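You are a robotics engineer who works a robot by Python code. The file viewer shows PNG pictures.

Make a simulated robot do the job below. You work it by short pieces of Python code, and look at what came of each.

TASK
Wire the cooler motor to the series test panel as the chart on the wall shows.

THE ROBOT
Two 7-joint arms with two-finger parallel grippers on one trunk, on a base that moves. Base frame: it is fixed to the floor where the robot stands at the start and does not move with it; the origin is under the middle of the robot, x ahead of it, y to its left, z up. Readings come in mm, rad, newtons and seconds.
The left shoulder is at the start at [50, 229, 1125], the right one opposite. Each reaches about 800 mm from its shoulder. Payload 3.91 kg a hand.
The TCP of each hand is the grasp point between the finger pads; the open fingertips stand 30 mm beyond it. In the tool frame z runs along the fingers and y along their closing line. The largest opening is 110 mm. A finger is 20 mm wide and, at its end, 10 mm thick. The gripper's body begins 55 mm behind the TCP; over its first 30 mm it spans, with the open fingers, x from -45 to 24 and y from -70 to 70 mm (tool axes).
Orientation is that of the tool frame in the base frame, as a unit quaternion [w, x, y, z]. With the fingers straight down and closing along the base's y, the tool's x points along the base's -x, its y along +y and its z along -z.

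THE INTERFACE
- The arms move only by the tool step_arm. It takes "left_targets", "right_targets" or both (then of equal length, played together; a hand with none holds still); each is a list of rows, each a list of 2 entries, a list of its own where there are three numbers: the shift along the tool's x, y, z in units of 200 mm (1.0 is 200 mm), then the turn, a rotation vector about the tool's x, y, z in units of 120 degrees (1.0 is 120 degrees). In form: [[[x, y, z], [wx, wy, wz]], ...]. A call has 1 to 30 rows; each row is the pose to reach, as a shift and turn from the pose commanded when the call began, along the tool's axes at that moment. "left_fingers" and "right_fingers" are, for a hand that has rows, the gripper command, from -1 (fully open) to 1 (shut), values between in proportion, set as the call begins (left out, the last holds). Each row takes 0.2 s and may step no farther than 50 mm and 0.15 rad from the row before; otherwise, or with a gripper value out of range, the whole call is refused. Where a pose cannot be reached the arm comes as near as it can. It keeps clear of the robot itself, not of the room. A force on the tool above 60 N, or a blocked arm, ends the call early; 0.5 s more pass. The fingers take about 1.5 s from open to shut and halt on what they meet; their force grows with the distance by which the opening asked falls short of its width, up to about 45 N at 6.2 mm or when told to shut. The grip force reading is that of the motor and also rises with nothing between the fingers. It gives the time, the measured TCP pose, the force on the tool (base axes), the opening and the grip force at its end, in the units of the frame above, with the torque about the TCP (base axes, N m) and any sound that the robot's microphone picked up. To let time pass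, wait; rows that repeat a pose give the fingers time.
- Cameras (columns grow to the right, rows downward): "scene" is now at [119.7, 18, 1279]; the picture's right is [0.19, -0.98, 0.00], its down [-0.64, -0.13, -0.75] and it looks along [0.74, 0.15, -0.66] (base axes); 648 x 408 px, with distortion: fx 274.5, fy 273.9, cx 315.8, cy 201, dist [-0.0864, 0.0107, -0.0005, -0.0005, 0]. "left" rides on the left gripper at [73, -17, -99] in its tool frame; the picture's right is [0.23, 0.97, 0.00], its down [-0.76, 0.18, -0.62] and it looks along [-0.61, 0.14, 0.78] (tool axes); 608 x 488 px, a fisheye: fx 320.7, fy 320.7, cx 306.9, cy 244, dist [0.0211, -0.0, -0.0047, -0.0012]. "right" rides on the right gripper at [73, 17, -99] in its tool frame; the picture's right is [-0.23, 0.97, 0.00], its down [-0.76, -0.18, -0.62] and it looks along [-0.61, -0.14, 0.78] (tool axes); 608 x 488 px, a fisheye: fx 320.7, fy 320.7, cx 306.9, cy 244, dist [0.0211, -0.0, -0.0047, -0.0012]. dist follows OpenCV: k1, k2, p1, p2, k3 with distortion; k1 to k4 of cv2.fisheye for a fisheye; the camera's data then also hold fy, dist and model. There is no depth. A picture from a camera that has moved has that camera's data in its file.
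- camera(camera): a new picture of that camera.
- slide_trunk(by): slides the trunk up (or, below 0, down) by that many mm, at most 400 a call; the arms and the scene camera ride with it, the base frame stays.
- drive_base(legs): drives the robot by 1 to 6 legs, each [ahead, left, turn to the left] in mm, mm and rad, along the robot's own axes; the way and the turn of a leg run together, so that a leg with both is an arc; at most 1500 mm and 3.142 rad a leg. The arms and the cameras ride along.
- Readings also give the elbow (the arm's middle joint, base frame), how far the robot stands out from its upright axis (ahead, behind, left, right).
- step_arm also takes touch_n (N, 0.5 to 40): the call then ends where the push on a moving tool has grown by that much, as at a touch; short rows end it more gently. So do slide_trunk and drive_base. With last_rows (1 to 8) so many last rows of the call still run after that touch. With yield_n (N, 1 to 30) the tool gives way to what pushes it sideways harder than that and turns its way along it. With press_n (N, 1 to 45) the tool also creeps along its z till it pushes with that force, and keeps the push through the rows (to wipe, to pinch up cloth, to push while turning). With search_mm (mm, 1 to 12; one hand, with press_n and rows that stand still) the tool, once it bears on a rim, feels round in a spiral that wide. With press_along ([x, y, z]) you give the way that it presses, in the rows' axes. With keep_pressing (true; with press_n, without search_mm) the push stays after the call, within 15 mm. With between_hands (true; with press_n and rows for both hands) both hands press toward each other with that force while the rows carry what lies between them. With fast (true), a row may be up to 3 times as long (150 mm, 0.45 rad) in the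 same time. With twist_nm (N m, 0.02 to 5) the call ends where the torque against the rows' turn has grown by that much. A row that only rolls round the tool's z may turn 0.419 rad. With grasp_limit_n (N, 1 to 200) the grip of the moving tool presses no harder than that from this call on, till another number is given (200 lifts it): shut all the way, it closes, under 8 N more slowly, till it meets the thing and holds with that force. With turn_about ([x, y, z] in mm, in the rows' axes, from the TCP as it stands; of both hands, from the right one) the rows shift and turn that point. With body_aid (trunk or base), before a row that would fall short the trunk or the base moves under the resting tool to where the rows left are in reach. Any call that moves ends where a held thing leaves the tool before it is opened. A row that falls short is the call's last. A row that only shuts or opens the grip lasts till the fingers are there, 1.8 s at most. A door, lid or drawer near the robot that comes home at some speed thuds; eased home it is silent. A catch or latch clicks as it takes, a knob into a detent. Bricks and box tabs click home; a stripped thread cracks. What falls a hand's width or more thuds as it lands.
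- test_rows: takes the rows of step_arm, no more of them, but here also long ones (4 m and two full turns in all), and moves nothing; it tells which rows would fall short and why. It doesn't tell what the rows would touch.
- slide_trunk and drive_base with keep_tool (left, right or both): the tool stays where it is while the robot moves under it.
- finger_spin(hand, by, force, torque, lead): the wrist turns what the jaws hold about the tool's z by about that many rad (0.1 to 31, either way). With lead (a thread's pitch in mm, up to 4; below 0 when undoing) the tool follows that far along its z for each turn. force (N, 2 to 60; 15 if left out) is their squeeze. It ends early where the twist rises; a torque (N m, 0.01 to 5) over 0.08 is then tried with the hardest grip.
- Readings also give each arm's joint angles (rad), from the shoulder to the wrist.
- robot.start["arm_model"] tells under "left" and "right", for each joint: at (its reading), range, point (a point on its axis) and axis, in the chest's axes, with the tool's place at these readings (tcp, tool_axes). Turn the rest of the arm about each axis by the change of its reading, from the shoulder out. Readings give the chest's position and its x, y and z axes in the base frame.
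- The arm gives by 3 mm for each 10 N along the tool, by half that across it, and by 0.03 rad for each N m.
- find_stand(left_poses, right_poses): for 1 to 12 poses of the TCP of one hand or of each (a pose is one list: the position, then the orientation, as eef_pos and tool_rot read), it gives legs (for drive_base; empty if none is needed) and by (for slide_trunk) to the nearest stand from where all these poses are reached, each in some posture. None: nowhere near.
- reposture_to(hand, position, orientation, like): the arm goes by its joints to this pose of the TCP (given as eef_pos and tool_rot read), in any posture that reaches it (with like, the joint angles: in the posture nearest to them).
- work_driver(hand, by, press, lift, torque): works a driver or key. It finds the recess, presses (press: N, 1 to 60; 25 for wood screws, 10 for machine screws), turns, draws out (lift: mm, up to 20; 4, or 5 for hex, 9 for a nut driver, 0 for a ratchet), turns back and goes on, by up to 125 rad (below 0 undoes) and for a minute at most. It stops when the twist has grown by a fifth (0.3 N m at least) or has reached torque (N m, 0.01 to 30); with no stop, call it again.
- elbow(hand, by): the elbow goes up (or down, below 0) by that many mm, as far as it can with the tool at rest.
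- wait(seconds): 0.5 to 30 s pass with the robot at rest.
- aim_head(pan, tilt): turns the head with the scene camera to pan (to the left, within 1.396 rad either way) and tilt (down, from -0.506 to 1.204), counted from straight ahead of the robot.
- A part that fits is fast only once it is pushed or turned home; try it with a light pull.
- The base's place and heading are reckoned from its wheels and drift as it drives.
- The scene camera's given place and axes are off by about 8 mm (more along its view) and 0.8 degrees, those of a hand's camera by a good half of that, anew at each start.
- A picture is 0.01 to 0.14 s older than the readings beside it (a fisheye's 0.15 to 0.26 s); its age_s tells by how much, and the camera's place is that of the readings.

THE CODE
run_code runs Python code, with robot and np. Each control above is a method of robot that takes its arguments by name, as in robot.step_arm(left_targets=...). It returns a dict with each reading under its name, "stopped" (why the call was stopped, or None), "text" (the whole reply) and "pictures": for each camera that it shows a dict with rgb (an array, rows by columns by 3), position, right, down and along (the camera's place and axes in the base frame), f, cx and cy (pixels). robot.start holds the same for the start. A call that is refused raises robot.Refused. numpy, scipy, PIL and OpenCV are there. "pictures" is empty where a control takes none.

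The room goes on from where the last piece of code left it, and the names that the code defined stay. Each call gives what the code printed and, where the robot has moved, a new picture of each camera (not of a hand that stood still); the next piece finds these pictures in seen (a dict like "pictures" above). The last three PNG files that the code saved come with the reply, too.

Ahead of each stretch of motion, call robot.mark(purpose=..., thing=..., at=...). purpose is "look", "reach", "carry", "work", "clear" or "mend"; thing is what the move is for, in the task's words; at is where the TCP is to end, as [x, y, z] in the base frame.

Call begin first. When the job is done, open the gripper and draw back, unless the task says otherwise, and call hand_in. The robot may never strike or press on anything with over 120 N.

Request:
begin()

```text
The code runs in /workdir/runs/start0.
t: 0.0
left_eef_pos: [302.2, 286.4, 1195.4]
left_tool_rot: [0.0, 0.0, 1.0, 0.001]
left_force: [-0.4, 0.6, 0.0]
left_torque: [-0.01, 0.01, 0.03]
left_opening: 110.3
left_gripper_force: 0.1
left_joint angles: [-0.026, 2.218, 0.628, 1.986, -0.733, 1.737, -2.428]
left_elbow: [70.2, 468.9, 1322.4]
right_eef_pos: [414.7, -48.4, 1175.6]
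right_tool_rot: [-0.001, -0.001, 1.0, 0.001]
right_force: [0.0, -0.4, 0.0]
right_torque: [0.01, 0.0, 0.01]
right_opening: 110.2
right_gripper_force: 0.1
right_joint angles: [1.911, 0.309, -1.234, 1.511, -1.241, 2.011, -1.81]
right_elbow: [329.0, -305.6, 1228.6]
trunk travel left (down, up): [-345.0, 158.0]
robot x, y, heading: [-2.4, 1.1, -0.001]
stands out: [459.0, 295.0, 544.0, 373.0]
chest position: [0.1, -0.4, 1124.8]
chest axes: [[1.0, 0.0, 0.0], [0.0, 1.0, 0.0], [0.0, 0.0, 1.0]]
head pan, tilt: [0.195, 0.717]
at 0 s; pictures: scene, right, left
```

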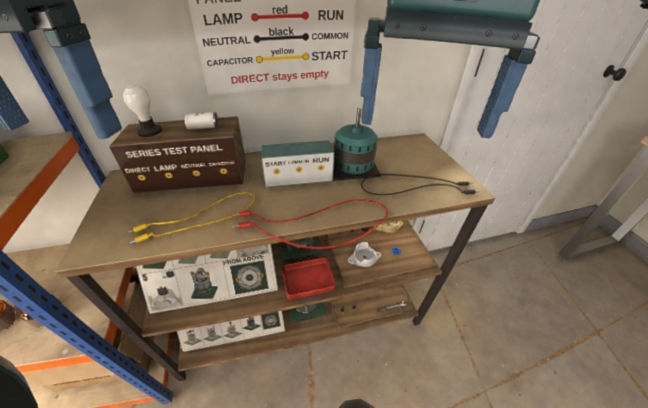

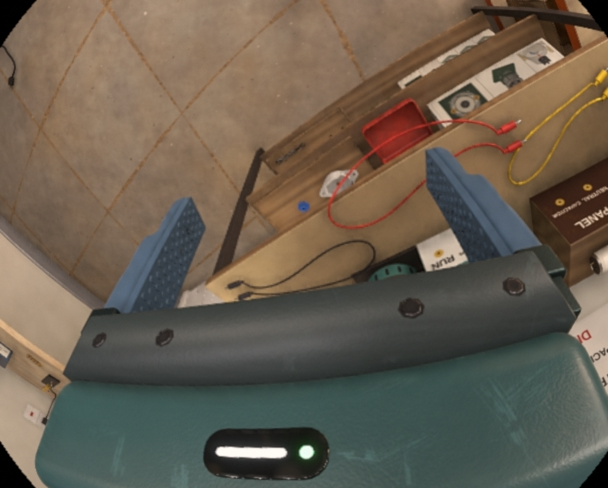

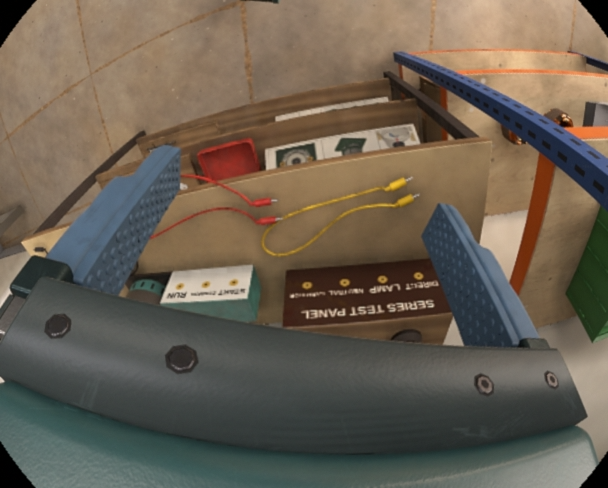

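```python
from PIL import Image
import cv2, os
print(robot.start.keys())
for k,p in robot.start['pictures'].items():
    print(k,{a:b for a,b in p.items() if a!='rgb'})
print(robot.start['arm_model'])
def save(p,name,box=None,s=3):
    im=Image.fromarray(p['rgb'] if isinstance(p,dict) else p)
    if box: im=im.crop(box)
    im=im.resize((int(im.width*s),int(im.height*s)),Image.BICUBIC); im.save(name)
P0=robot.start['pictures']
save(P0['scene'],'a.png',(90,0,510,280),4)
save(P0['left'],'b.png',(130,130,490,350),4)
save(P0['right'],'c.png',(200,50,608,330),4)
```

```text
dict_keys(['stopped', 'text', 't', 'left_eef_pos', 'left_tool_rot', 'left_force', 'left_torque', 'left_opening', 'left_gripper_force', 'left_joint angles', 'left_elbow', 'right_eef_pos', 'right_tool_rot', 'right_force', 'right_torque', 'right_opening', 'right_gripper_force', 'right_joint angles', 'right_elbow', 'trunk travel left (down, up)', 'robot x, y, heading', 'stands out', 'chest position', 'chest axes', 'head pan, tilt', 'pictures', 'arm_model'])
scene {'position': array([ 119.7,   18. , 1279. ]), 'right': array([ 0.1946, -0.9809,  0.    ]), 'down': array([-0.6446, -0.1279, -0.7537]), 'along': array([ 0.7393,  0.1467, -0.6572]), 'f': 274.5, 'cx': 315.8, 'cy': 201.0, 'fy': 273.9, 'dist': array([-0.0864,  0.0107, -0.0005, -0.0005,  0.    ]), 'model': 'radial', 'age_s': 0.035}
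right {'position': array([ 340.5,  -31.9, 1274.8]), 'right': array([2.263e-01, 9.740e-01, 1.000e-04]), 'down': array([ 0.7615, -0.1771,  0.6235]), 'along': array([ 0.6073, -0.1411, -0.7818]), 'f': 320.7, 'cx': 306.9, 'cy': 244.0, 'fy': 320.7, 'dist': array([ 0.0211, -0.    , -0.0047, -0.0012]), 'model': 'fisheye', 'age_s': 0.205}
left {'position': array([ 229.4,  271.9, 1292.1]), 'right': array([-0.2273,  0.9738, -0.0014]), 'down': array([0.7614, 0.1787, 0.6232]), 'along': array([ 0.6071,  0.1406, -0.7821]), 'f': 320.7, 'cx': 306.9, 'cy': 244.0, 'fy': 320.7, 'dist': array([ 0.0211, -0.    , -0.0047, -0.0012]), 'model': 'fisheye', 'age_s': 0.241}
{'left': {'at': [-0.0267, 2.21901, 0.62814, 1.98566, -0.73391, 1.73678, -2.4274], 'range': [[-1.15192, 2.96706], [-0.40143, 2.56563], [-2.56563, 2.56563], [0.03491, 2.51327], [-2.86234, 2.86234], [-2.00713, 2.00713], [-3.00197, 3.00197]], 'point': [[50.0, 164.6, 0.0], [50.0, 229.0, 0.0], [51.5, 303.1, 56.1], [71.4, 469.0, 196.0], [149.9, 418.7, 226.6], [301.9, 287.0, 260.3], [301.9, 287.0, 205.3]], 'axis': [[0.0, -1.0, 0.0], [0.9996, 0.0, -0.0267], [-0.0161, -0.7972, -0.6035], [0.5702, 0.4885, -0.6605], [-0.7452, 0.646, -0.1655], [0.6551, 0.7556, 0.0], [-0.0002, 0.0001, 1.0]], 'slides': [False, False, False, False, False, False, False], 'tcp': [301.9, 286.9, 70.3], 'tool_axes': [[-1.0, 0.0, -0.0002], [0.0, 1.0, -0.0001], [0.0002, -0.0001, -1.0]]}, 'right': {'at': [1.91061, 0.30962, -1.2343, 1.51111, -1.24145, 2.00992, -1.80973], 'range': [[-1.15192, 2.96706], [-0.40143, 2.56563], [-2.56563, 2.56563], [0.03491, 2.51327], [-2.86234, 2.86234], [-2.00713, 2.00713], [-3.00197, 3.00197]], 'point': [[50.0, -164.6, 0.0], [50.0, -229.0, 0.0], [133.5, -257.3, 29.5], [331.6, -305.5, 106.6], [369.9, -228.2, 153.3], [413.7, -48.8, 240.0], [413.7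, -48.8, 185.0]], 'axis': [[0.0, -1.0, 0.0], [0.3333, 0.0, -0.9428], [0.898, -0.3046, 0.3175], [-0.4095, -0.3145, 0.8564], [0.2144, 0.8793, 0.4254], [-0.9715, 0.2369, 0.0001], [-0.0001, 0.0002, -1.0]], 'slides': [False, False, False, False, False, False, False], 'tcp': [413.6, -48.8, 50.0], 'tool_axes': [[-1.0, 0.0002, 0.0001], [0.0002, 1.0, 0.0002], [-0.0001, 0.0002, -1.0]]}}
at 0 s; pictures: a.png, b.png, c.png
```

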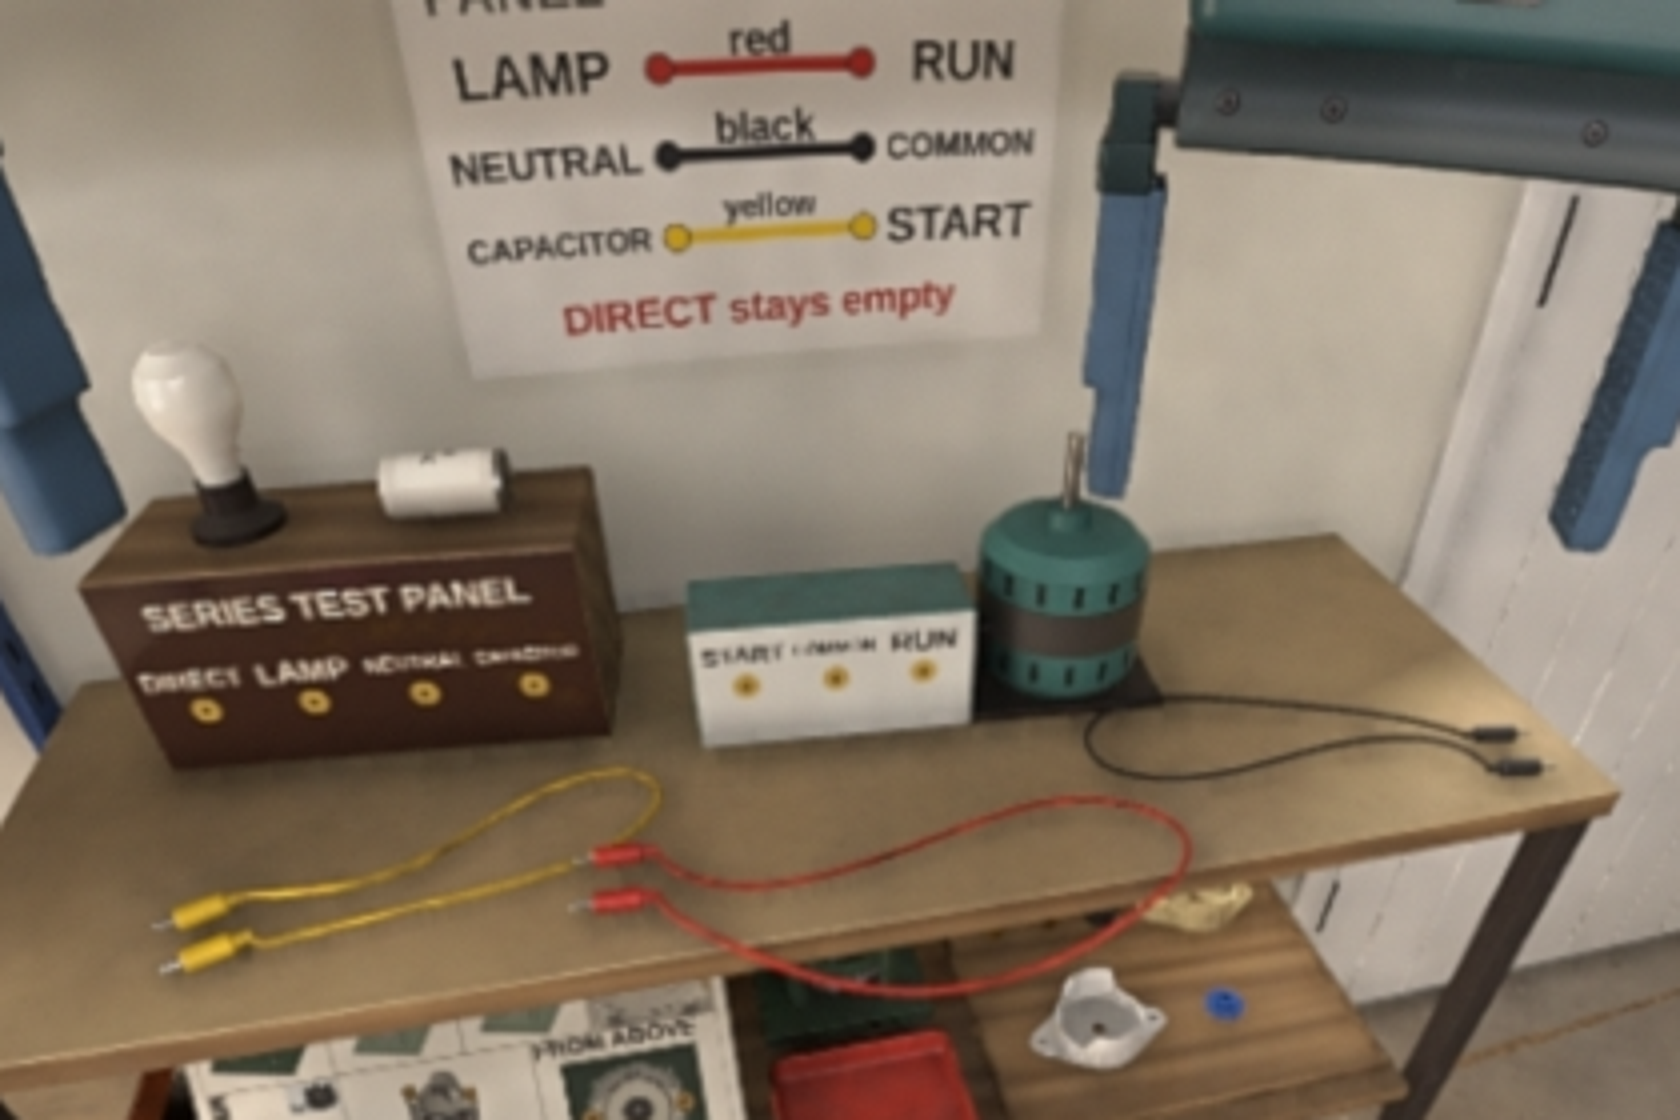

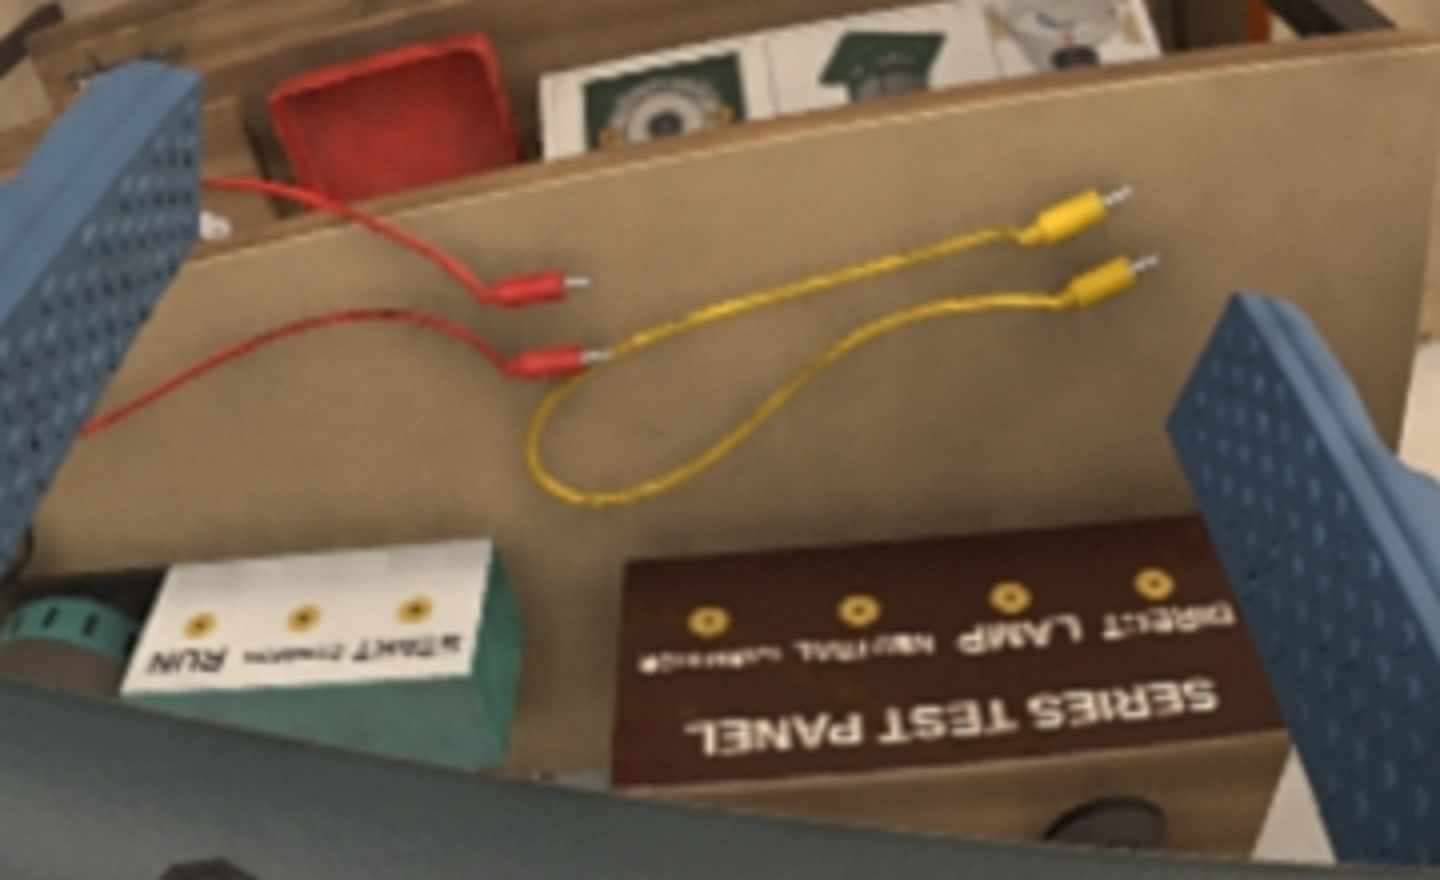

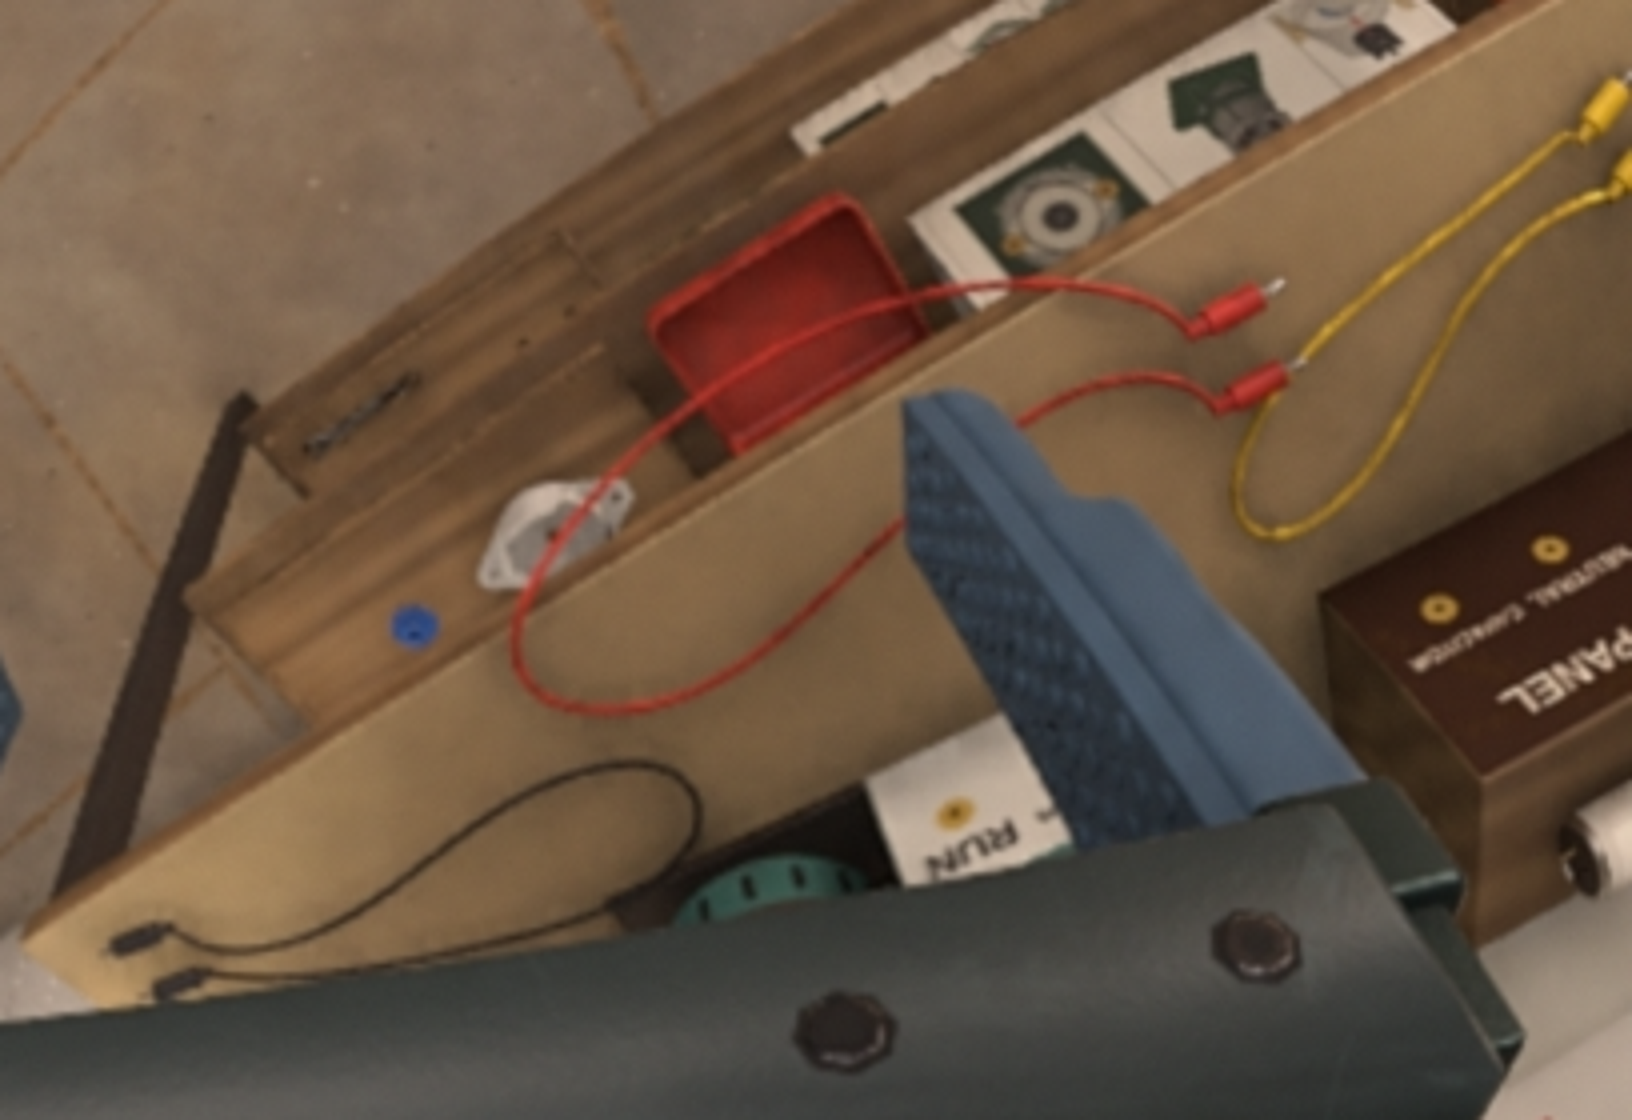

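```python
from scipy.spatial.transform import Rotation as Rot
np.set_printoptions(precision=2,suppress=True,linewidth=160)
def Kof(p): return np.array([[p['f'],0,p['cx']],[0,p['fy'],p['cy']],[0,0,1.]])
def Rof(p):
    R=np.array([p['right'],p['down'],p['along']]).T
    u,s,vt=np.linalg.svd(R); return u@vt
def ray(p,uv):
    a=np.array(uv,float).reshape(-1,1,2)
    if p['model']=='fisheye': n=cv2.fisheye.undistortPoints(a,Kof(p),np.array(p['dist'],float))
    else: n=cv2.undistortPointsIter(a,Kof(p),np.array(p['dist'],float),None,None,(3,100,1e-9))
    d=Rof(p)@np.array([*n.ravel(),1.]); return np.array(p['position'],float),d/np.linalg.norm(d)
def proj(p,X):
    X=np.array(X,float); Y=(X.reshape(-1,3)-p['position'])@Rof(p)
    if p['model']=='fisheye':
        r=np.hypot(Y[:,0],Y[:,1]); th=np.arctan2(r,Y[:,2]); k=p['dist']
        td=th*(1+k[0]*th**2+k[1]*th**4+k[2]*th**6+k[3]*th**8)
        o=np.c_[p['f']*td*Y[:,0]/r+p['cx'],p['fy']*td*Y[:,1]/r+p['cy']]
    else: o=cv2.projectPoints(Y,np.zeros(3),np.zeros(3),Kof(p),np.array(p['dist'],float))[0].reshape(-1,2)
    return o[0] if X.ndim==1 else o
def tri(obs):
    A=np.zeros((3,3));b=np.zeros(3);rs=[ray(p,uv) for p,uv in obs]
    for o,d in rs:
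        M=np.eye(3)-np.outer(d,d);A+=M;b+=M@o
    X=np.linalg.solve(A,b)
    return X,np.array([np.linalg.norm(np.cross(X-o,d)) for o,d in rs])
def onz(p,uv,z):
    o,d=ray(p,uv); return o+d*(z-o[2])/d[2]
A=lambda x,y:(P0['scene'],(90+(x+.5)/4-.5,(y+.5)/4-.5))
B=lambda x,y:(P0['left'],(130+(x+.5)/4-.5,130+(y+.5)/4-.5))
C=lambda x,y:(P0['right'],(200+(x+.5)/4-.5,50+(y+.5)/4-.5))
obs0={'DIRECT':[A(206,710),B(1154,583)],'LAMP':[A(315,701),B(1010,597)],'NEUTRAL':[A(425,693),B(858,610),C(1549,549)],'CAP':[A(534,685),B(708,621),C(1439,608)],
'START':[A(746,686),B(414,609)],'COMMON':[A(836,678),B(303,617)],'RUN':[A(923,670),B(200,624),C(955,813)],
'y_near':[A(206,952),B(1072,217),C(1604,108)],'y_far':[A(198,912),B(1104,280)],'r_near':[A(617,901),B(534,289),C(1238,305)],'r_far':[A(617,856),B(553,362),C(1260,385)],
'k_near':[A(1522,768),C(135,940)],'k_far':[A(1497,734),C(176,986)],'tcorner':[A(1618,794),C(22,938)],
'panelBR':[A(609,735),B(626,562),C(1320,596)],'panelTR':[A(573,544),B(612,790),C(1482,777)],'boxBL':[A(702,747),B(491,540)],'boxBR':[A(971,722),B(171,565),C(865,780)],'boxTL':[A(688,633),B(472,673)],'boxTR':[A(974,609),B(122,692)]}
for k,v in obs0.items(): print(k,*tri(v))
robot.mark(purpose='look',thing='chart on the wall',at=robot.start['right_eef_pos'])
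r=robot.aim_head(pan=0.25,tilt=0.45)
print(r['text'])
save(r['pictures']['scene'],'a.png',(140,0,460,240),4)
```

```text
DIRECT [576.06 566.41 877.7 ] [0.53 0.53]
LAMP [601.22 502.05 875.29] [0.47 0.47]
NEUTRAL [648.58 446.92 854.04] [7.34 4.09 5.09]
CAP [670.67 376.59 855.2 ] [7.01 3.69 4.95]
START [675.46 232.66 871.67] [1.17 1.17]
COMMON [697.69 178.25 869.9 ] [0.96 0.96]
RUN [734.25 121.6  858.49] [5.53 2.28 4.27]
y_near [442.17 486.33 809.43] [8.36 5.31 6.5 ]
y_far [450.96 495.69 834.69] [1.51 1.51]
r_near [527.78 265.41 814.58] [6.21 3.51 4.74]
r_far [565.13 280.13 813.85] [6.94 4.04 5.47]
k_near [ 780.39 -296.43  802.43] [0.26 0.26]
k_far [ 821.24 -288.05  800.84] [0.01 0.01]
tcorner [ 771.49 -363.43  796.71] [0.65 0.65]
panelBR [685.59 336.48 808.12] [7.38 4.26 5.74]
panelTR [686.39 335.82 954.03] [6.48 2.94 4.48]
boxBL [662.23 263.13 827.96] [2.08 2.08]
boxBR [745.55  89.88 811.42] [4.16 2.41 3.67]
boxTL [668.85 265.05 911.46] [0.42 0.42]
boxTR [734.15  94.04 910.08] [0.45 0.45]
t: 1.2
left_eef_pos: [302.2, 286.4, 1195.5]
left_tool_rot: [0.0, 0.0, 1.0, 0.001]
left_force: [0.1, 0.6, -0.9]
left_torque: [0.04, 0.01, 0.02]
left_opening: 110.3
left_gripper_force: 0.1
left_joint angles: [-0.026, 2.218, 0.628, 1.986, -0.733, 1.737, -2.428]
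left_elbow: [70.2, 468.9, 1322.4]
right_eef_pos: [414.8, -48.4, 1175.6]
right_tool_rot: [-0.001, -0.001, 1.0, 0.001]
right_force: [0.2, 1.1, 0.1]
right_torque: [0.0, 0.02, 0.0]
right_opening: 110.2
right_gripper_force: 0.2
right_joint angles: [1.911, 0.309, -1.234, 1.511, -1.241, 2.011, -1.81]
right_elbow: [329.0, -305.6, 1228.6]
trunk travel left (down, up): [-345.0, 158.0]
robot x, y, heading: [-2.4, 1.1, -0.001]
stands out: [459.0, 295.0, 544.0, 373.0]
chest position: [0.1, -0.4, 1124.8]
chest axes: [[1.0, 0.0, 0.0], [0.0, 1.0, 0.0], [0.0, 0.0, 1.0]]
head pan, tilt: [0.248, 0.449]
Traceback (most recent call last):
  File "code2", line 41, in <module>
    save(r['pictures']['scene'],'a.png',(140,0,460,240),4)
         ~~~~~~~~~~~~~^^^^^^^^^
KeyError: 'scene'
at 1 s; pictures: scene
```

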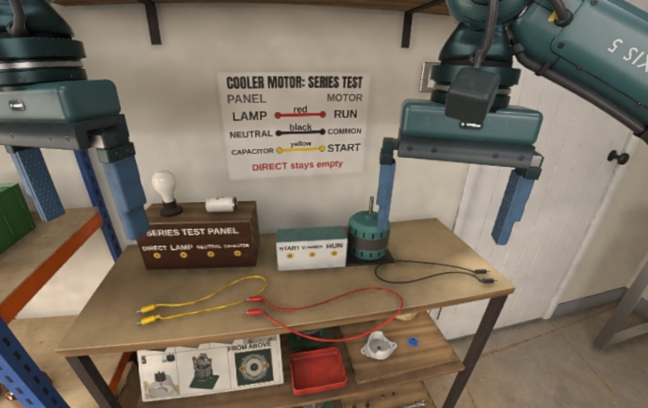

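```python
P1=dict(seen)
S=P0['scene'];L=P0['left'];Rr=P0['right']
print('post foot',onz(S,(168,400),0),onz(L,(397,56),0))
print('table leg L',onz(S,(181,377),0),onz(L,(389,75),0),' leg R',onz(S,(416,323),0),onz(Rr,(260,150),0))
for z in (800,815):
    print(z,'table corners',onz(S,(56,271),z),onz(S,(494,198),z),onz(S,(423,133),z),onz(S,(109,171),z),'L:',onz(L,(491,141),z),onz(L,(22,241),z))
red=[(650,852),(700,880),(770,886),(860,866),(960,828),(1050,802),(1120,802),(1175,822),(1189,855),(1160,897),(1090,945),(1000,982),(920,993),(840,985),(760,960),(700,930),(660,900)]
yel=[(235,899),(320,890),(410,866),(480,825),(550,787),(610,770),(650,778),(657,805),(620,842),(560,870),(440,902),(330,928),(270,942),(248,940)]
blk=[(1470,735),(1380,714),(1280,703),(1180,698),(1110,708),(1088,735),(1110,768),(1170,779),(1250,766),(1330,744),(1400,736),(1460,748),(1495,768)]
for n,c in (('red',red),('yel',yel),('blk',blk)):
    X=np.array([onz(*A(*q),805) for q in c]); print(n,np.linalg.norm(np.diff(X,axis=0),axis=1).sum())
save(P0['left'],'a.png',None,2.5)
save(P0['right'],'b.png',None,2.5)
save(P1['scene'],'c.png',(360,0,648,260),5)
```

```text
post foot [243.69 648.68   0.  ] [247.67 632.05   0.  ]
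table leg L [335.76 640.63   0.  ] [331.85 625.22   0.  ]  leg R [ 777.99 -340.63    0.  ] [ 789.62 -340.14    0.  ]
800 table corners [317.28 638.25 800.  ] [ 767.8  -361.42  800.  ] [1125.64 -199.13  800.  ] [673.08 806.37 800.  ] L: [312.61 622.29 800.  ] [ 772.84 -371.8   800.  ]
815 table corners [311.09 618.83 815.  ] [ 747.51 -349.53  815.  ] [1094.14 -192.33  815.  ] [655.76 781.68 815.  ] L: [310.07 611.61 815.  ] [ 756.27 -352.18  815.  ]
red 782.7414996969853
yel 582.0124875838914
blk 642.782897476685
at 1 s; pictures: a.png, b.png, c.png
```

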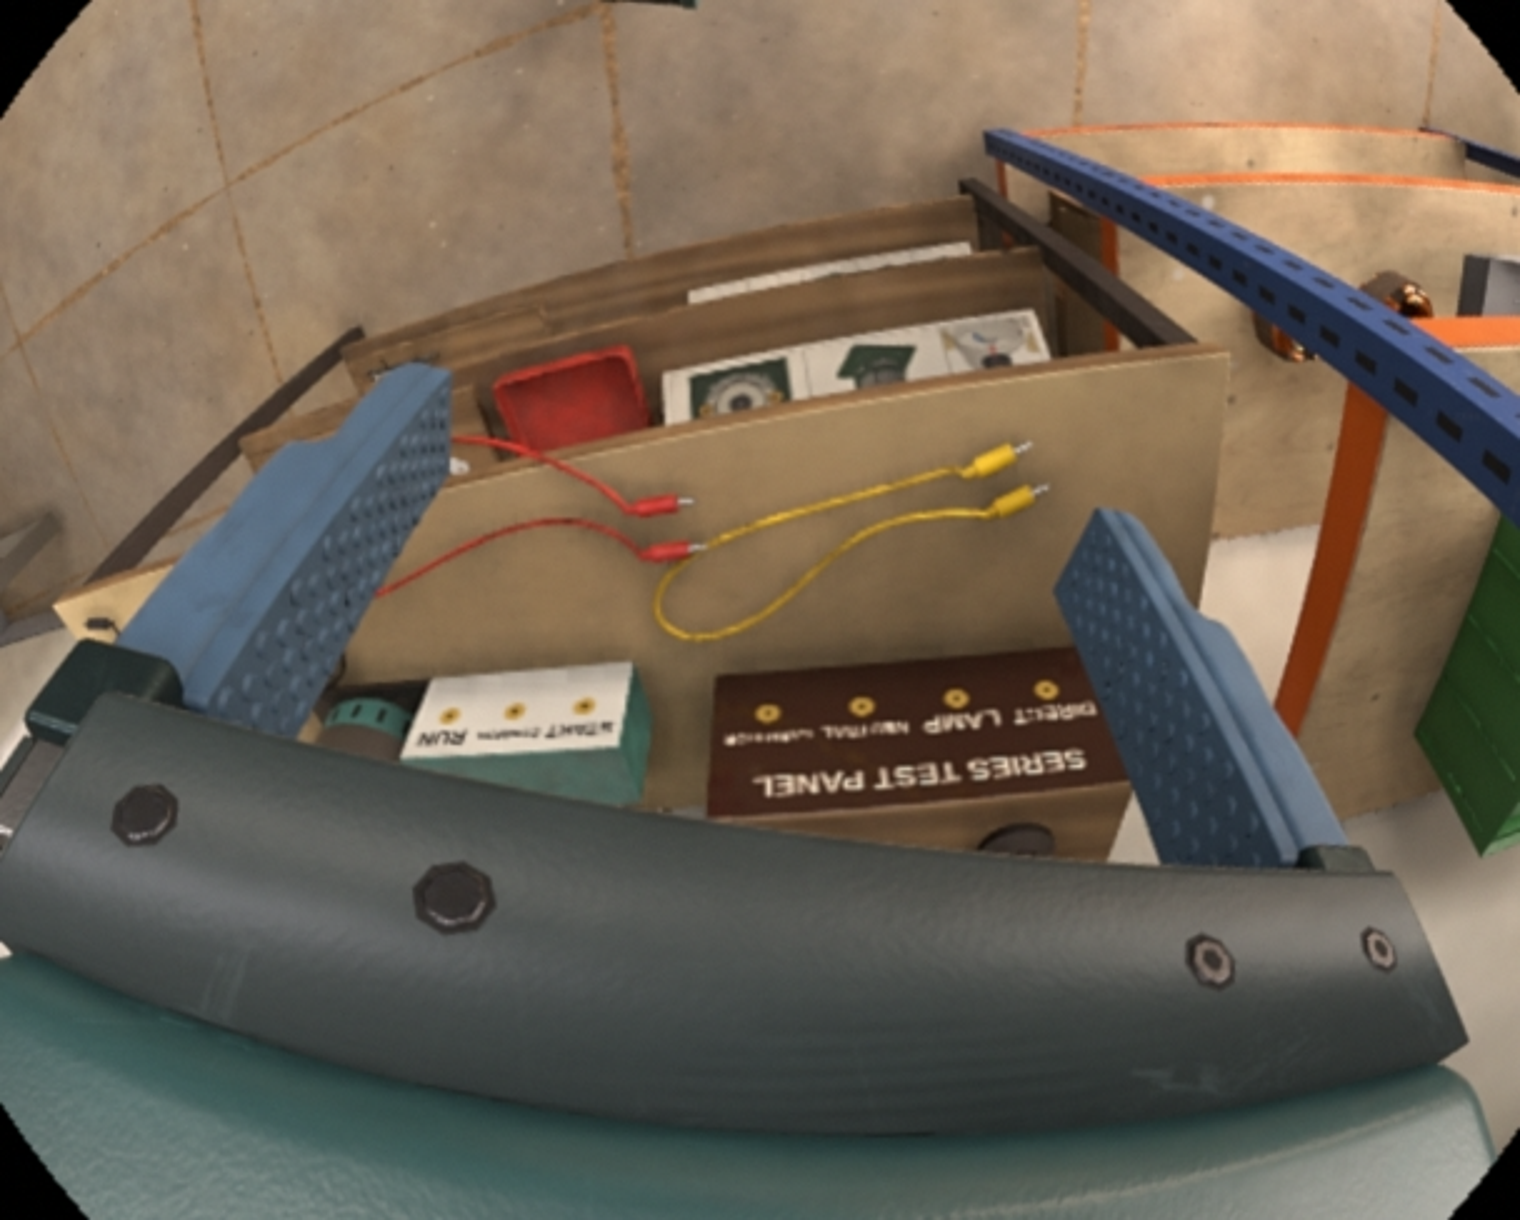

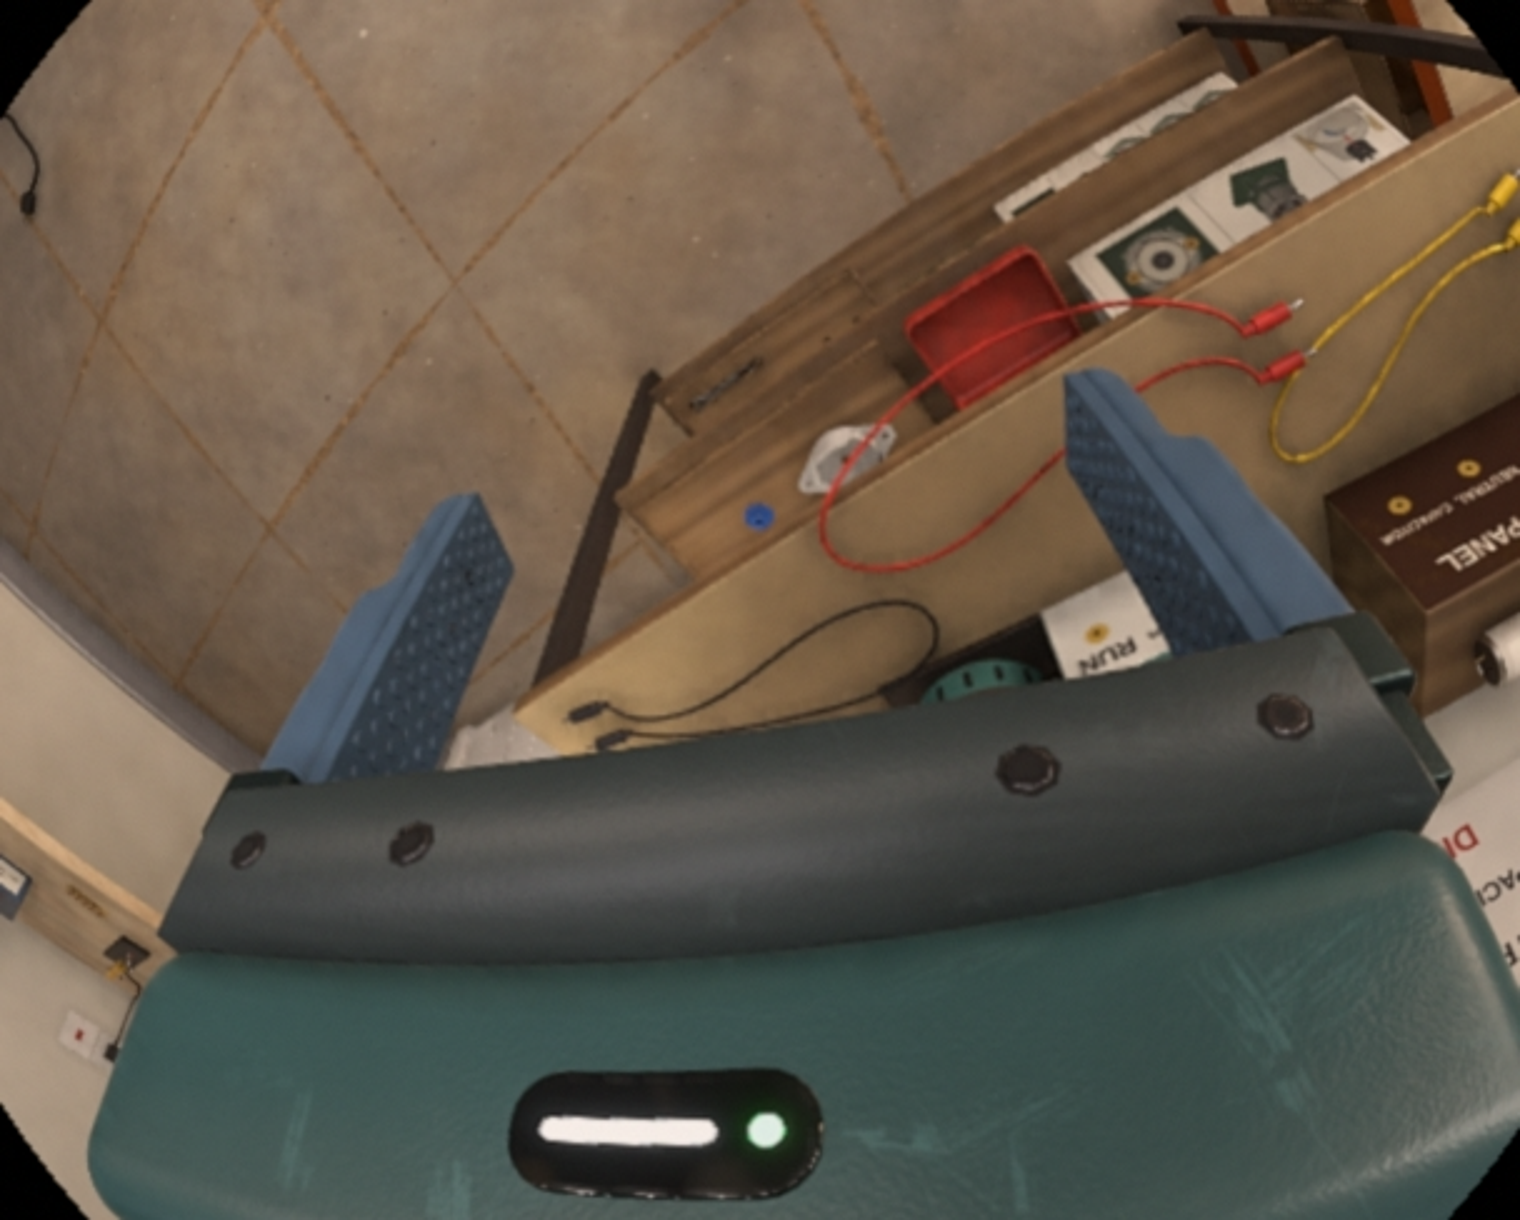

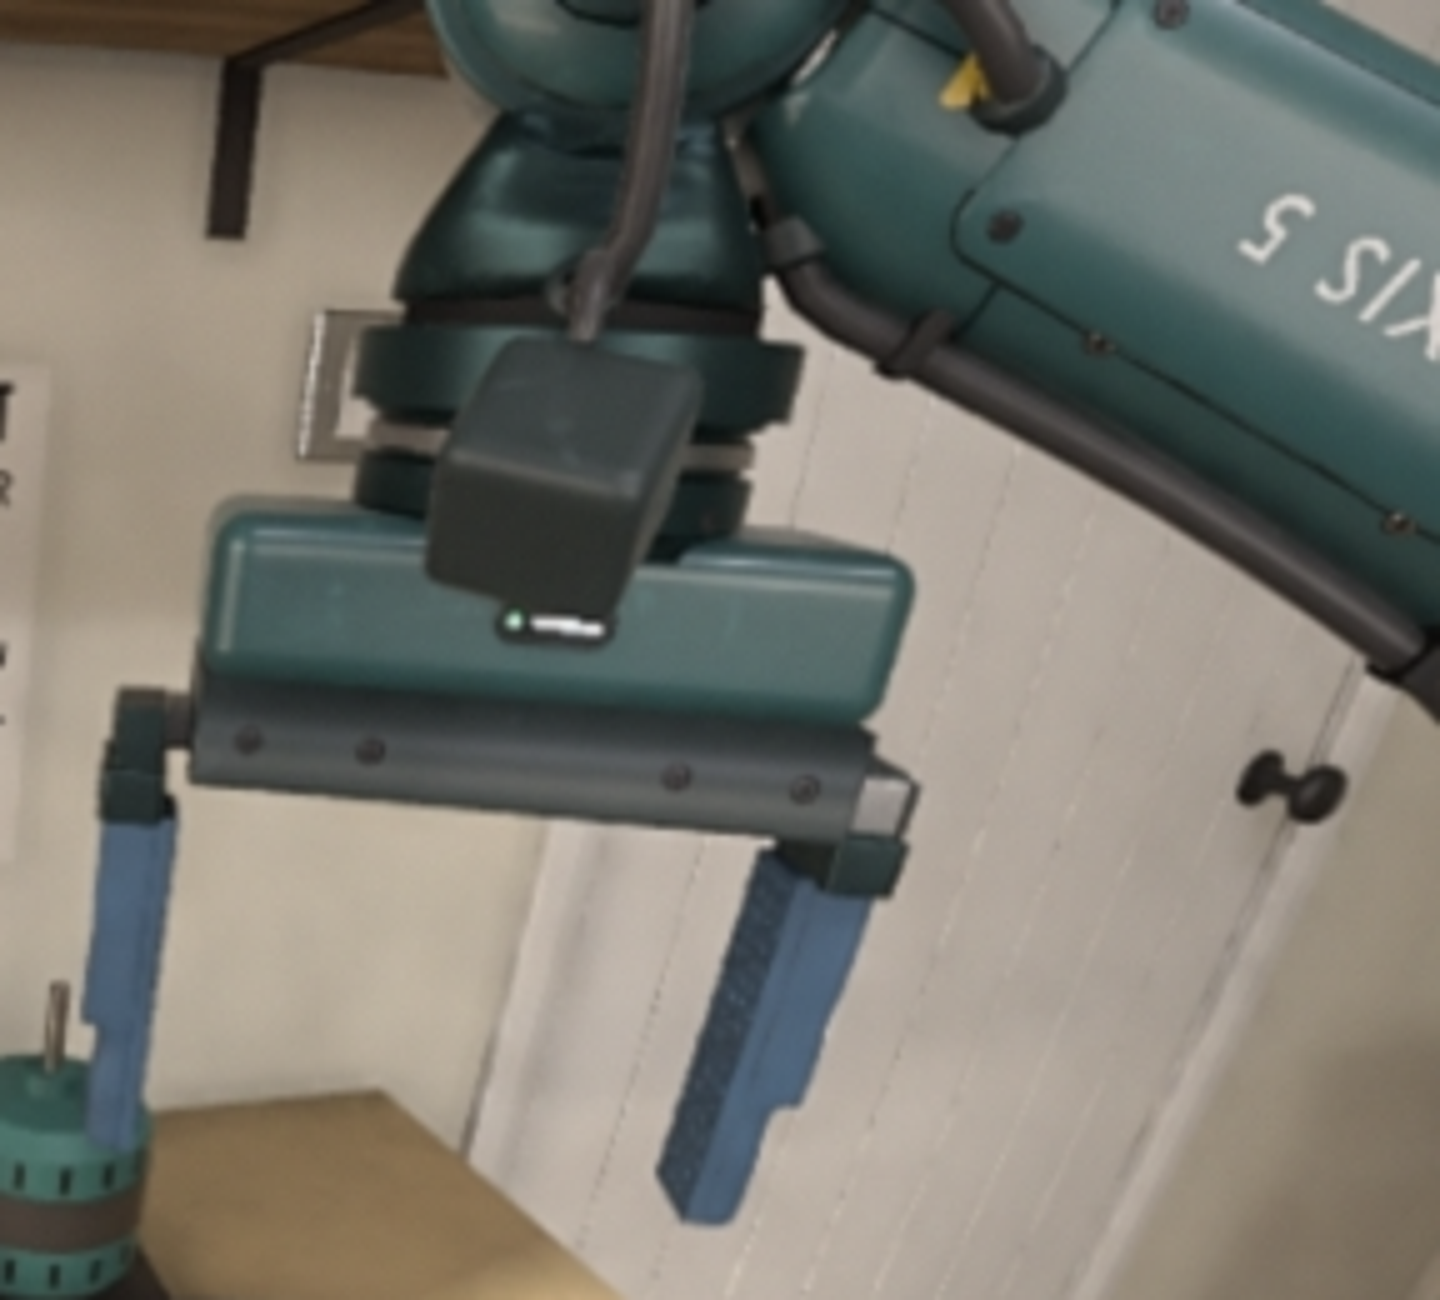

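```python
from scipy.optimize import least_squares
for z in (100,200,300,400): print(z,onz(L,(278,3),z),onz(L,(245,0),z),onz(S,(355,400),z))
for uv in [(397,56),(450,89),(520,130),(607,200),(450,71),(520,105),(607,163)]:
    o,d=ray(L,uv); print(uv,np.degrees(np.arctan2(d[1],d[0])))
for uv in [(168,402),(100,356),(0,283),(172,393),(100,334),(0,250)]:
    o,d=ray(S,uv); print('S',uv,np.degrees(np.arctan2(d[1],d[0])))
AM=robot.start['arm_model']['right']
def fk(q):
    R=np.eye(3);t=np.zeros(3);pts=[]
    for i in range(7):
        p=np.array(AM['point'][i]);a=np.array(AM['axis'][i]);Ri=Rot.from_rotvec(a*(q[i]-AM['at'][i])).as_matrix()
        pts.append(R@p+t)
        t=t+R@(p-Ri@p);R=R@Ri
    return R@np.array(AM['tcp'])+t,R@np.array(AM['tool_axes']).T,pts
def Rtool(yaw,t=45):
    yaw=np.radians(yaw);t=np.radians(t);u=np.array([np.cos(yaw),np.sin(yaw),0]);w=np.array([0,0,1.])
    z=np.sin(t)*u-np.cos(t)*w;x=np.cos(t)*u+np.sin(t)*w
    return np.c_[x,np.cross(z,x),z]
lo,hi=np.array(AM['range']).T
def ik(p,R,q0):
    def f(q):
        a,b,_=fk(q);return np.r_[a-p,200*Rot.from_matrix(b@R.T).as_rotvec(),0.5*(q-q0)]
    s=least_squares(f,np.clip(q0,lo+1e-3,hi-1e-3),bounds=(lo,hi));return s.x,np.linalg.norm(s.fun[:6])
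q=np.array(AM['at'])
for n,(u,v,z,yaw) in dict(rf=(630,10,830,90),LAMP=(743,210,875,-4),rn=(590,10,830,90),RUN=(685,-191,875,-3),kf=(629,-585,830,-90),COM=(685,-128,875,-3),kn=(589,-577,830,-90),NEU=(740,140,875,-4),yf=(647,248,830,105),ST=(685,-65,875,-3),yn=(607,248,830,105),CAP=(735,67,875,-4)).items():
    q,e=ik(np.array([u-165,v-40,z-1125.]),Rtool(yaw),q);print(n,q,round(e,1),fk(q)[2][3]+[165,40,1125])
```

```text
100 [167.72 155.95 100.  ] [175.36  42.63 100.  ] [383.2  -76.42 100.  ]
200 [172.89 165.68 200.  ] [179.9   61.86 200.  ] [360.85 -68.41 200.  ]
300 [178.07 175.4  300.  ] [184.43  81.1  300.  ] [338.5 -60.4 300. ]
400 [183.24 185.13 400.  ] [188.96 100.33 400.  ] [316.15 -52.39 400.  ]
(397, 56) 87.09564152243301
(450, 89) 83.49780751316564
(520, 130) 83.96721510045353
(607, 200) 83.68478531143923
(450, 71) 90.1015086033554
(520, 105) 89.85188700249103
(607, 163) 89.32970969204374
S (168, 402) 79.38237105725459
S (100, 356) 79.11954070524172
S (0, 283) 79.19803951449364
S (172, 393) 76.459511040681
S (100, 334) 75.55527716032789
S (0, 250) 75.74733873698551
rf [ 1.05  0.64 -1.36  1.62 -1.43  0.88 -0.84] 0.0 [ 443.17 -357.54  998.33]
LAMP [ 1.28 -0.4  -1.57  0.78 -2.62  1.28  1.43] 0.0 [ 481.72  -50.66 1046.03]
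rn [ 0.81  0.65 -1.11  1.79 -1.66  1.01 -0.73] 0.0 [ 407.48 -363.16  954.31]
RUN [ 0.44  0.65 -0.54  2.03 -2.85  1.41  0.75] 0.0 [ 338.14 -368.25  903.14]
kf [ 0.58  0.97 -0.53  1.27 -2.86  1.57  1.61] 0.0 [ 328.95 -439.94  981.62]
COM [ 0.72  0.66 -0.94  2.01 -2.85  1.45  1.05] 0.0 [ 391.55 -366.9   941.44]
kn [ 0.47  1.14 -0.61  1.47 -2.71  1.58  1.76] 0.0 [ 292.58 -466.58 1009.05]
NEU [ 1.11 -0.14 -1.33  1.18 -2.86  1.44  1.32] 0.0 [ 490.52 -127.98  995.09]
yf [ 0.94 -0.3  -0.82  0.76 -1.94  1.26 -1.16] 0.0 [459.32 -84.13 964.3 ]
ST [ 0.88  0.53 -1.15  1.94 -2.86  1.52  1.2 ] 0.0 [ 433.16 -329.15  953.89]
yn [ 0.85 -0.21 -0.92  1.04 -1.96  1.26 -0.99] 0.0 [ 447.67 -109.61  935.06]
CAP [ 1.06  0.1  -1.29  1.45 -2.86  1.49  1.29] 0.0 [ 488.55 -200.85  978.22]
at 1 s; pictures: none, as the robot has not moved
```

```python
PO=dict(rf=(630,10,830,90),LAMP=(743,210,875,-4),rn=(590,10,830,90),RUN=(685,-191,875,-3),kf=(629,-585,830,-90),NEU=(740,140,875,-4),yf=(647,248,830,105),ST=(685,-65,875,-3))
def best(p,R,q0):
    def f(q):
        a,b,_=fk(q);m=np.minimum(q-lo,hi-q)
        return np.r_[a-p,200*Rot.from_matrix(b@R.T).as_rotvec(),3*np.exp(-m/0.3)]
    s=least_squares(f,q0,bounds=(lo,hi),max_nfev=60);return s.x,np.linalg.norm(s.fun[:6])
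for (u0,v0,h,t) in [(165,40,1125,45),(220,60,1125,45),(220,60,1025,45),(220,60,1025,40)]:
    print(u0,v0,h,t)
    for n,(u,v,z,yaw) in PO.items():
        q,e=best(np.array([u-u0,v-v0,z-h*1.]),Rtool(yaw,t),np.array([1.2,0.6,-1.4,1.5,-2,1.2,0.3]));print('  ',n,q,round(e,1),round(np.minimum(q-lo,hi-q).min(),2),fk(q)[2][3]+[u0,v0,h])
```

```text
165 40 1125 45
   rf [ 1.08  0.64 -1.4   1.62 -1.41  0.86 -0.84] 0.0 0.89 [ 445.73 -358.6  1004.52]
   LAMP [ 1.36 -0.4  -1.72  0.79 -2.46  1.24  1.49] 0.2 0.0 [ 486.14  -49.79 1064.87]
   rn [ 1.02  0.71 -1.38  1.79 -1.53  0.83 -0.72] 0.0 0.72 [ 428.5  -375.77  998.31]
   RUN [ 1.51  0.95 -1.9   2.03 -2.62  1.07  1.52] 0.1 0.25 [ 409.23 -430.77 1106.72]
   kf [ 1.41  1.14 -1.88  1.27 -2.3   1.33  1.98] 0.0 0.56 [ 358.64 -462.87 1095.43]
   NEU [ 1.47 -0.14 -1.84  1.18 -2.39  1.26  1.65] 0.0 0.26 [ 517.28 -126.52 1089.85]
   yf [ 1.24 -0.18 -1.56  0.76 -1.13  0.95 -1.17] 0.1 0.22 [ 499.5  -112.93 1026.06]
   ST [ 1.65  0.51 -2.05  1.94 -2.52  1.21  1.84] 0.0 0.34 [ 494.46 -324.14 1137.43]
220 60 1125 45
   rf [ 0.99  0.79 -1.36  1.86 -1.53  0.83 -0.73] 0.0 0.65 [ 466.73 -374.38  999.98]
   LAMP [ 1.42 -0.26 -1.79  1.19 -2.44  1.4   1.71] 0.1 0.14 [ 560.37  -69.82 1076.39]
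   rn [ 0.93  0.85 -1.36  2.01 -1.64  0.81 -0.62] 0.0 0.5 [ 448.71 -387.94  996.  ]
   RUN [ 1.36  1.13 -1.78  2.23 -2.71  1.14  1.5 ] 0.1 0.16 [ 416.52 -440.69 1089.95]
   kf [ 1.37  1.32 -1.85  1.45 -2.37  1.33  2.  ] 0.0 0.49 [ 361.55 -464.91 1101.08]
   NEU [ 1.54 -0.06 -1.91  1.48 -2.38  1.36  1.84] 0.0 0.35 [ 578.16 -133.   1109.02]
   yf [ 1.19  0.01 -1.55  1.19 -1.35  0.86 -0.88] 0.0 0.41 [ 557.71 -152.07 1009.02]
   ST [ 1.67  0.59 -2.1   2.16 -2.6   1.31  1.94] 0.1 0.27 [ 536.31 -328.24 1140.37]
220 60 1025 45
   rf [ 1.26  0.84 -1.4   1.98 -1.38  0.91 -0.58] 0.0 0.53 [ 482.33 -386.32  960.16]
   LAMP [ 1.64 -0.24 -1.7   1.27 -2.25  1.48  1.65] 0.1 0.16 [ 566.07  -76.52 1042.42]
   rn [ 1.22  0.9  -1.38  2.14 -1.48  0.89 -0.47] 0.0 0.38 [ 467.38 -398.85  956.24]
   RUN [ 1.65  1.17 -1.72  2.32 -2.36  1.25  1.35] 0.0 0.2 [ 407.67 -447.38 1033.18]
   kf [ 1.64  1.42 -1.84  1.57 -2.34  1.53  1.81] 0.0 0.48 [ 335.11 -472.77 1024.12]
   NEU [ 1.75 -0.02 -1.81  1.55 -2.17  1.42  1.76] 0.0 0.38 [ 575.1  -142.04 1076.99]
   yf [ 1.41  0.05 -1.55  1.32 -1.24  0.9  -0.73] 0.0 0.45 [ 576.7  -163.34  975.83]
   ST [ 1.86  0.66 -1.93  2.24 -2.31  1.38  1.77] 0.0 0.27 [ 517.08 -345.52 1090.63]
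220 60 1025 40
   rf [ 1.33  0.81 -1.45  1.98 -1.42  0.96 -0.51] 0.0 0.53 [ 492.48 -379.59  973.35]
   LAMP [ 1.64 -0.24 -1.67  1.22 -2.17  1.47  1.59] 0.1 0.16 [ 565.85  -76.21 1044.37]
   rn [ 1.3   0.86 -1.44  2.14 -1.51  0.94 -0.39] 0.0 0.38 [ 479.37 -391.74  969.61]
   RUN [ 1.68  1.15 -1.71  2.27 -2.23  1.27  1.29] 0.0 0.24 [ 412.83 -444.59 1037.75]
   kf [ 1.63  1.43 -1.79  1.54 -2.25  1.51  1.75] 0.0 0.5 [ 332.41 -473.33 1024.16]
   NEU [ 1.75 -0.02 -1.78  1.51 -2.08  1.41  1.69] 0.0 0.38 [ 575.35 -143.87 1076.44]
   yf [ 1.44  0.01 -1.56  1.31 -1.28  0.96 -0.67] 0.0 0.41 [ 577.73 -153.13  985.42]
   ST [ 1.85  0.67 -1.89  2.2  -2.19  1.36  1.7 ] 0.0 0.32 [ 515.92 -347.42 1089.86]
at 1 s; pictures: none, as the robot has not moved
```

```python
def Rz(a): return Rot.from_euler('z',a,degrees=True).as_matrix()
for (u0,v0,h,t,dh) in [(125,55,1125,45,14),(125,55,1065,45,14)]:
    print(u0,v0,h,t,dh,'left corner',Rz(dh)@[347,356,0]+[u0,v0,0])
    for n,(u,v,z,yaw) in PO.items():
        q,e=best(Rz(-dh)@np.array([u-u0,v-v0,z-h*1.]),Rtool(yaw-dh,t),np.array([1.2,0.6,-1.4,1.5,-2,1.2,0.3]));print('  ',n,q,round(e,1),round(np.minimum(q-lo,hi-q).min(),2),Rz(dh)@fk(q)[2][3]+[u0,v0,h])
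```

```text
125 55 1125 45 14 left corner [375.57 484.37   0.  ]
   rf [ 0.97  0.97 -1.28  1.7  -1.33  0.81 -0.9 ] 0.0 0.82 [ 444.03 -353.75 1021.17]
   LAMP [ 1.5  -0.02 -1.88  1.07 -2.31  1.24  1.67] 0.0 0.38 [ 521.59  -54.75 1096.93]
   rn [ 0.89  1.04 -1.25  1.86 -1.44  0.77 -0.79] 0.0 0.65 [ 426.67 -370.6  1020.28]
   RUN [ 1.26  1.33 -1.63  2.08 -2.63  1.04  1.42] 0.1 0.23 [ 386.8  -420.99 1095.16]
   kf [ 1.23  1.42 -1.73  1.22 -2.28  1.25  1.93] 0.0 0.58 [ 361.2  -435.11 1100.26]
   NEU [ 1.57  0.2  -1.96  1.37 -2.33  1.24  1.78] 0.0 0.54 [ 537.8  -122.55 1118.2 ]
   yf [ 1.23  0.21 -1.5   1.01 -1.17  0.9  -1.07] 0.0 0.61 [ 521.37 -129.18 1023.46]
   ST [ 1.61  0.89 -2.02  2.03 -2.58  1.23  1.78] 0.0 0.28 [ 487.07 -327.94 1125.47]
125 55 1065 45 14 left corner [375.57 484.37   0.  ]
   rf [ 1.12  1.02 -1.31  1.78 -1.29  0.87 -0.8 ] 0.0 0.73 [ 448.47 -362.49  992.21]
   LAMP [ 1.61  0.01 -1.83  1.13 -2.23  1.31  1.62] 0.0 0.41 [ 525.49  -62.82 1071.41]
   rn [ 1.05  1.09 -1.27  1.95 -1.38  0.84 -0.69] 0.0 0.57 [ 431.31 -378.53  989.95]
   RUN [ 1.45  1.37 -1.63  2.14 -2.45  1.12  1.31] 0.0 0.37 [ 379.11 -426.83 1053.89]
   kf [ 1.35  1.5  -1.67  1.31 -2.3   1.39  1.82] 0.0 0.56 [ 342.11 -444.22 1054.27]
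   NEU [ 1.68  0.23 -1.9   1.43 -2.24  1.3   1.71] 0.0 0.63 [ 537.57 -131.72 1091.49]
   yf [ 1.34  0.25 -1.5   1.12 -1.16  0.94 -0.96] 0.0 0.66 [ 531.44 -140.31  995.89]
   ST [ 1.7   0.94 -1.92  2.09 -2.44  1.3   1.66] 0.0 0.42 [ 477.9  -339.88 1084.5 ]
at 1 s; pictures: none, as the robot has not moved
```

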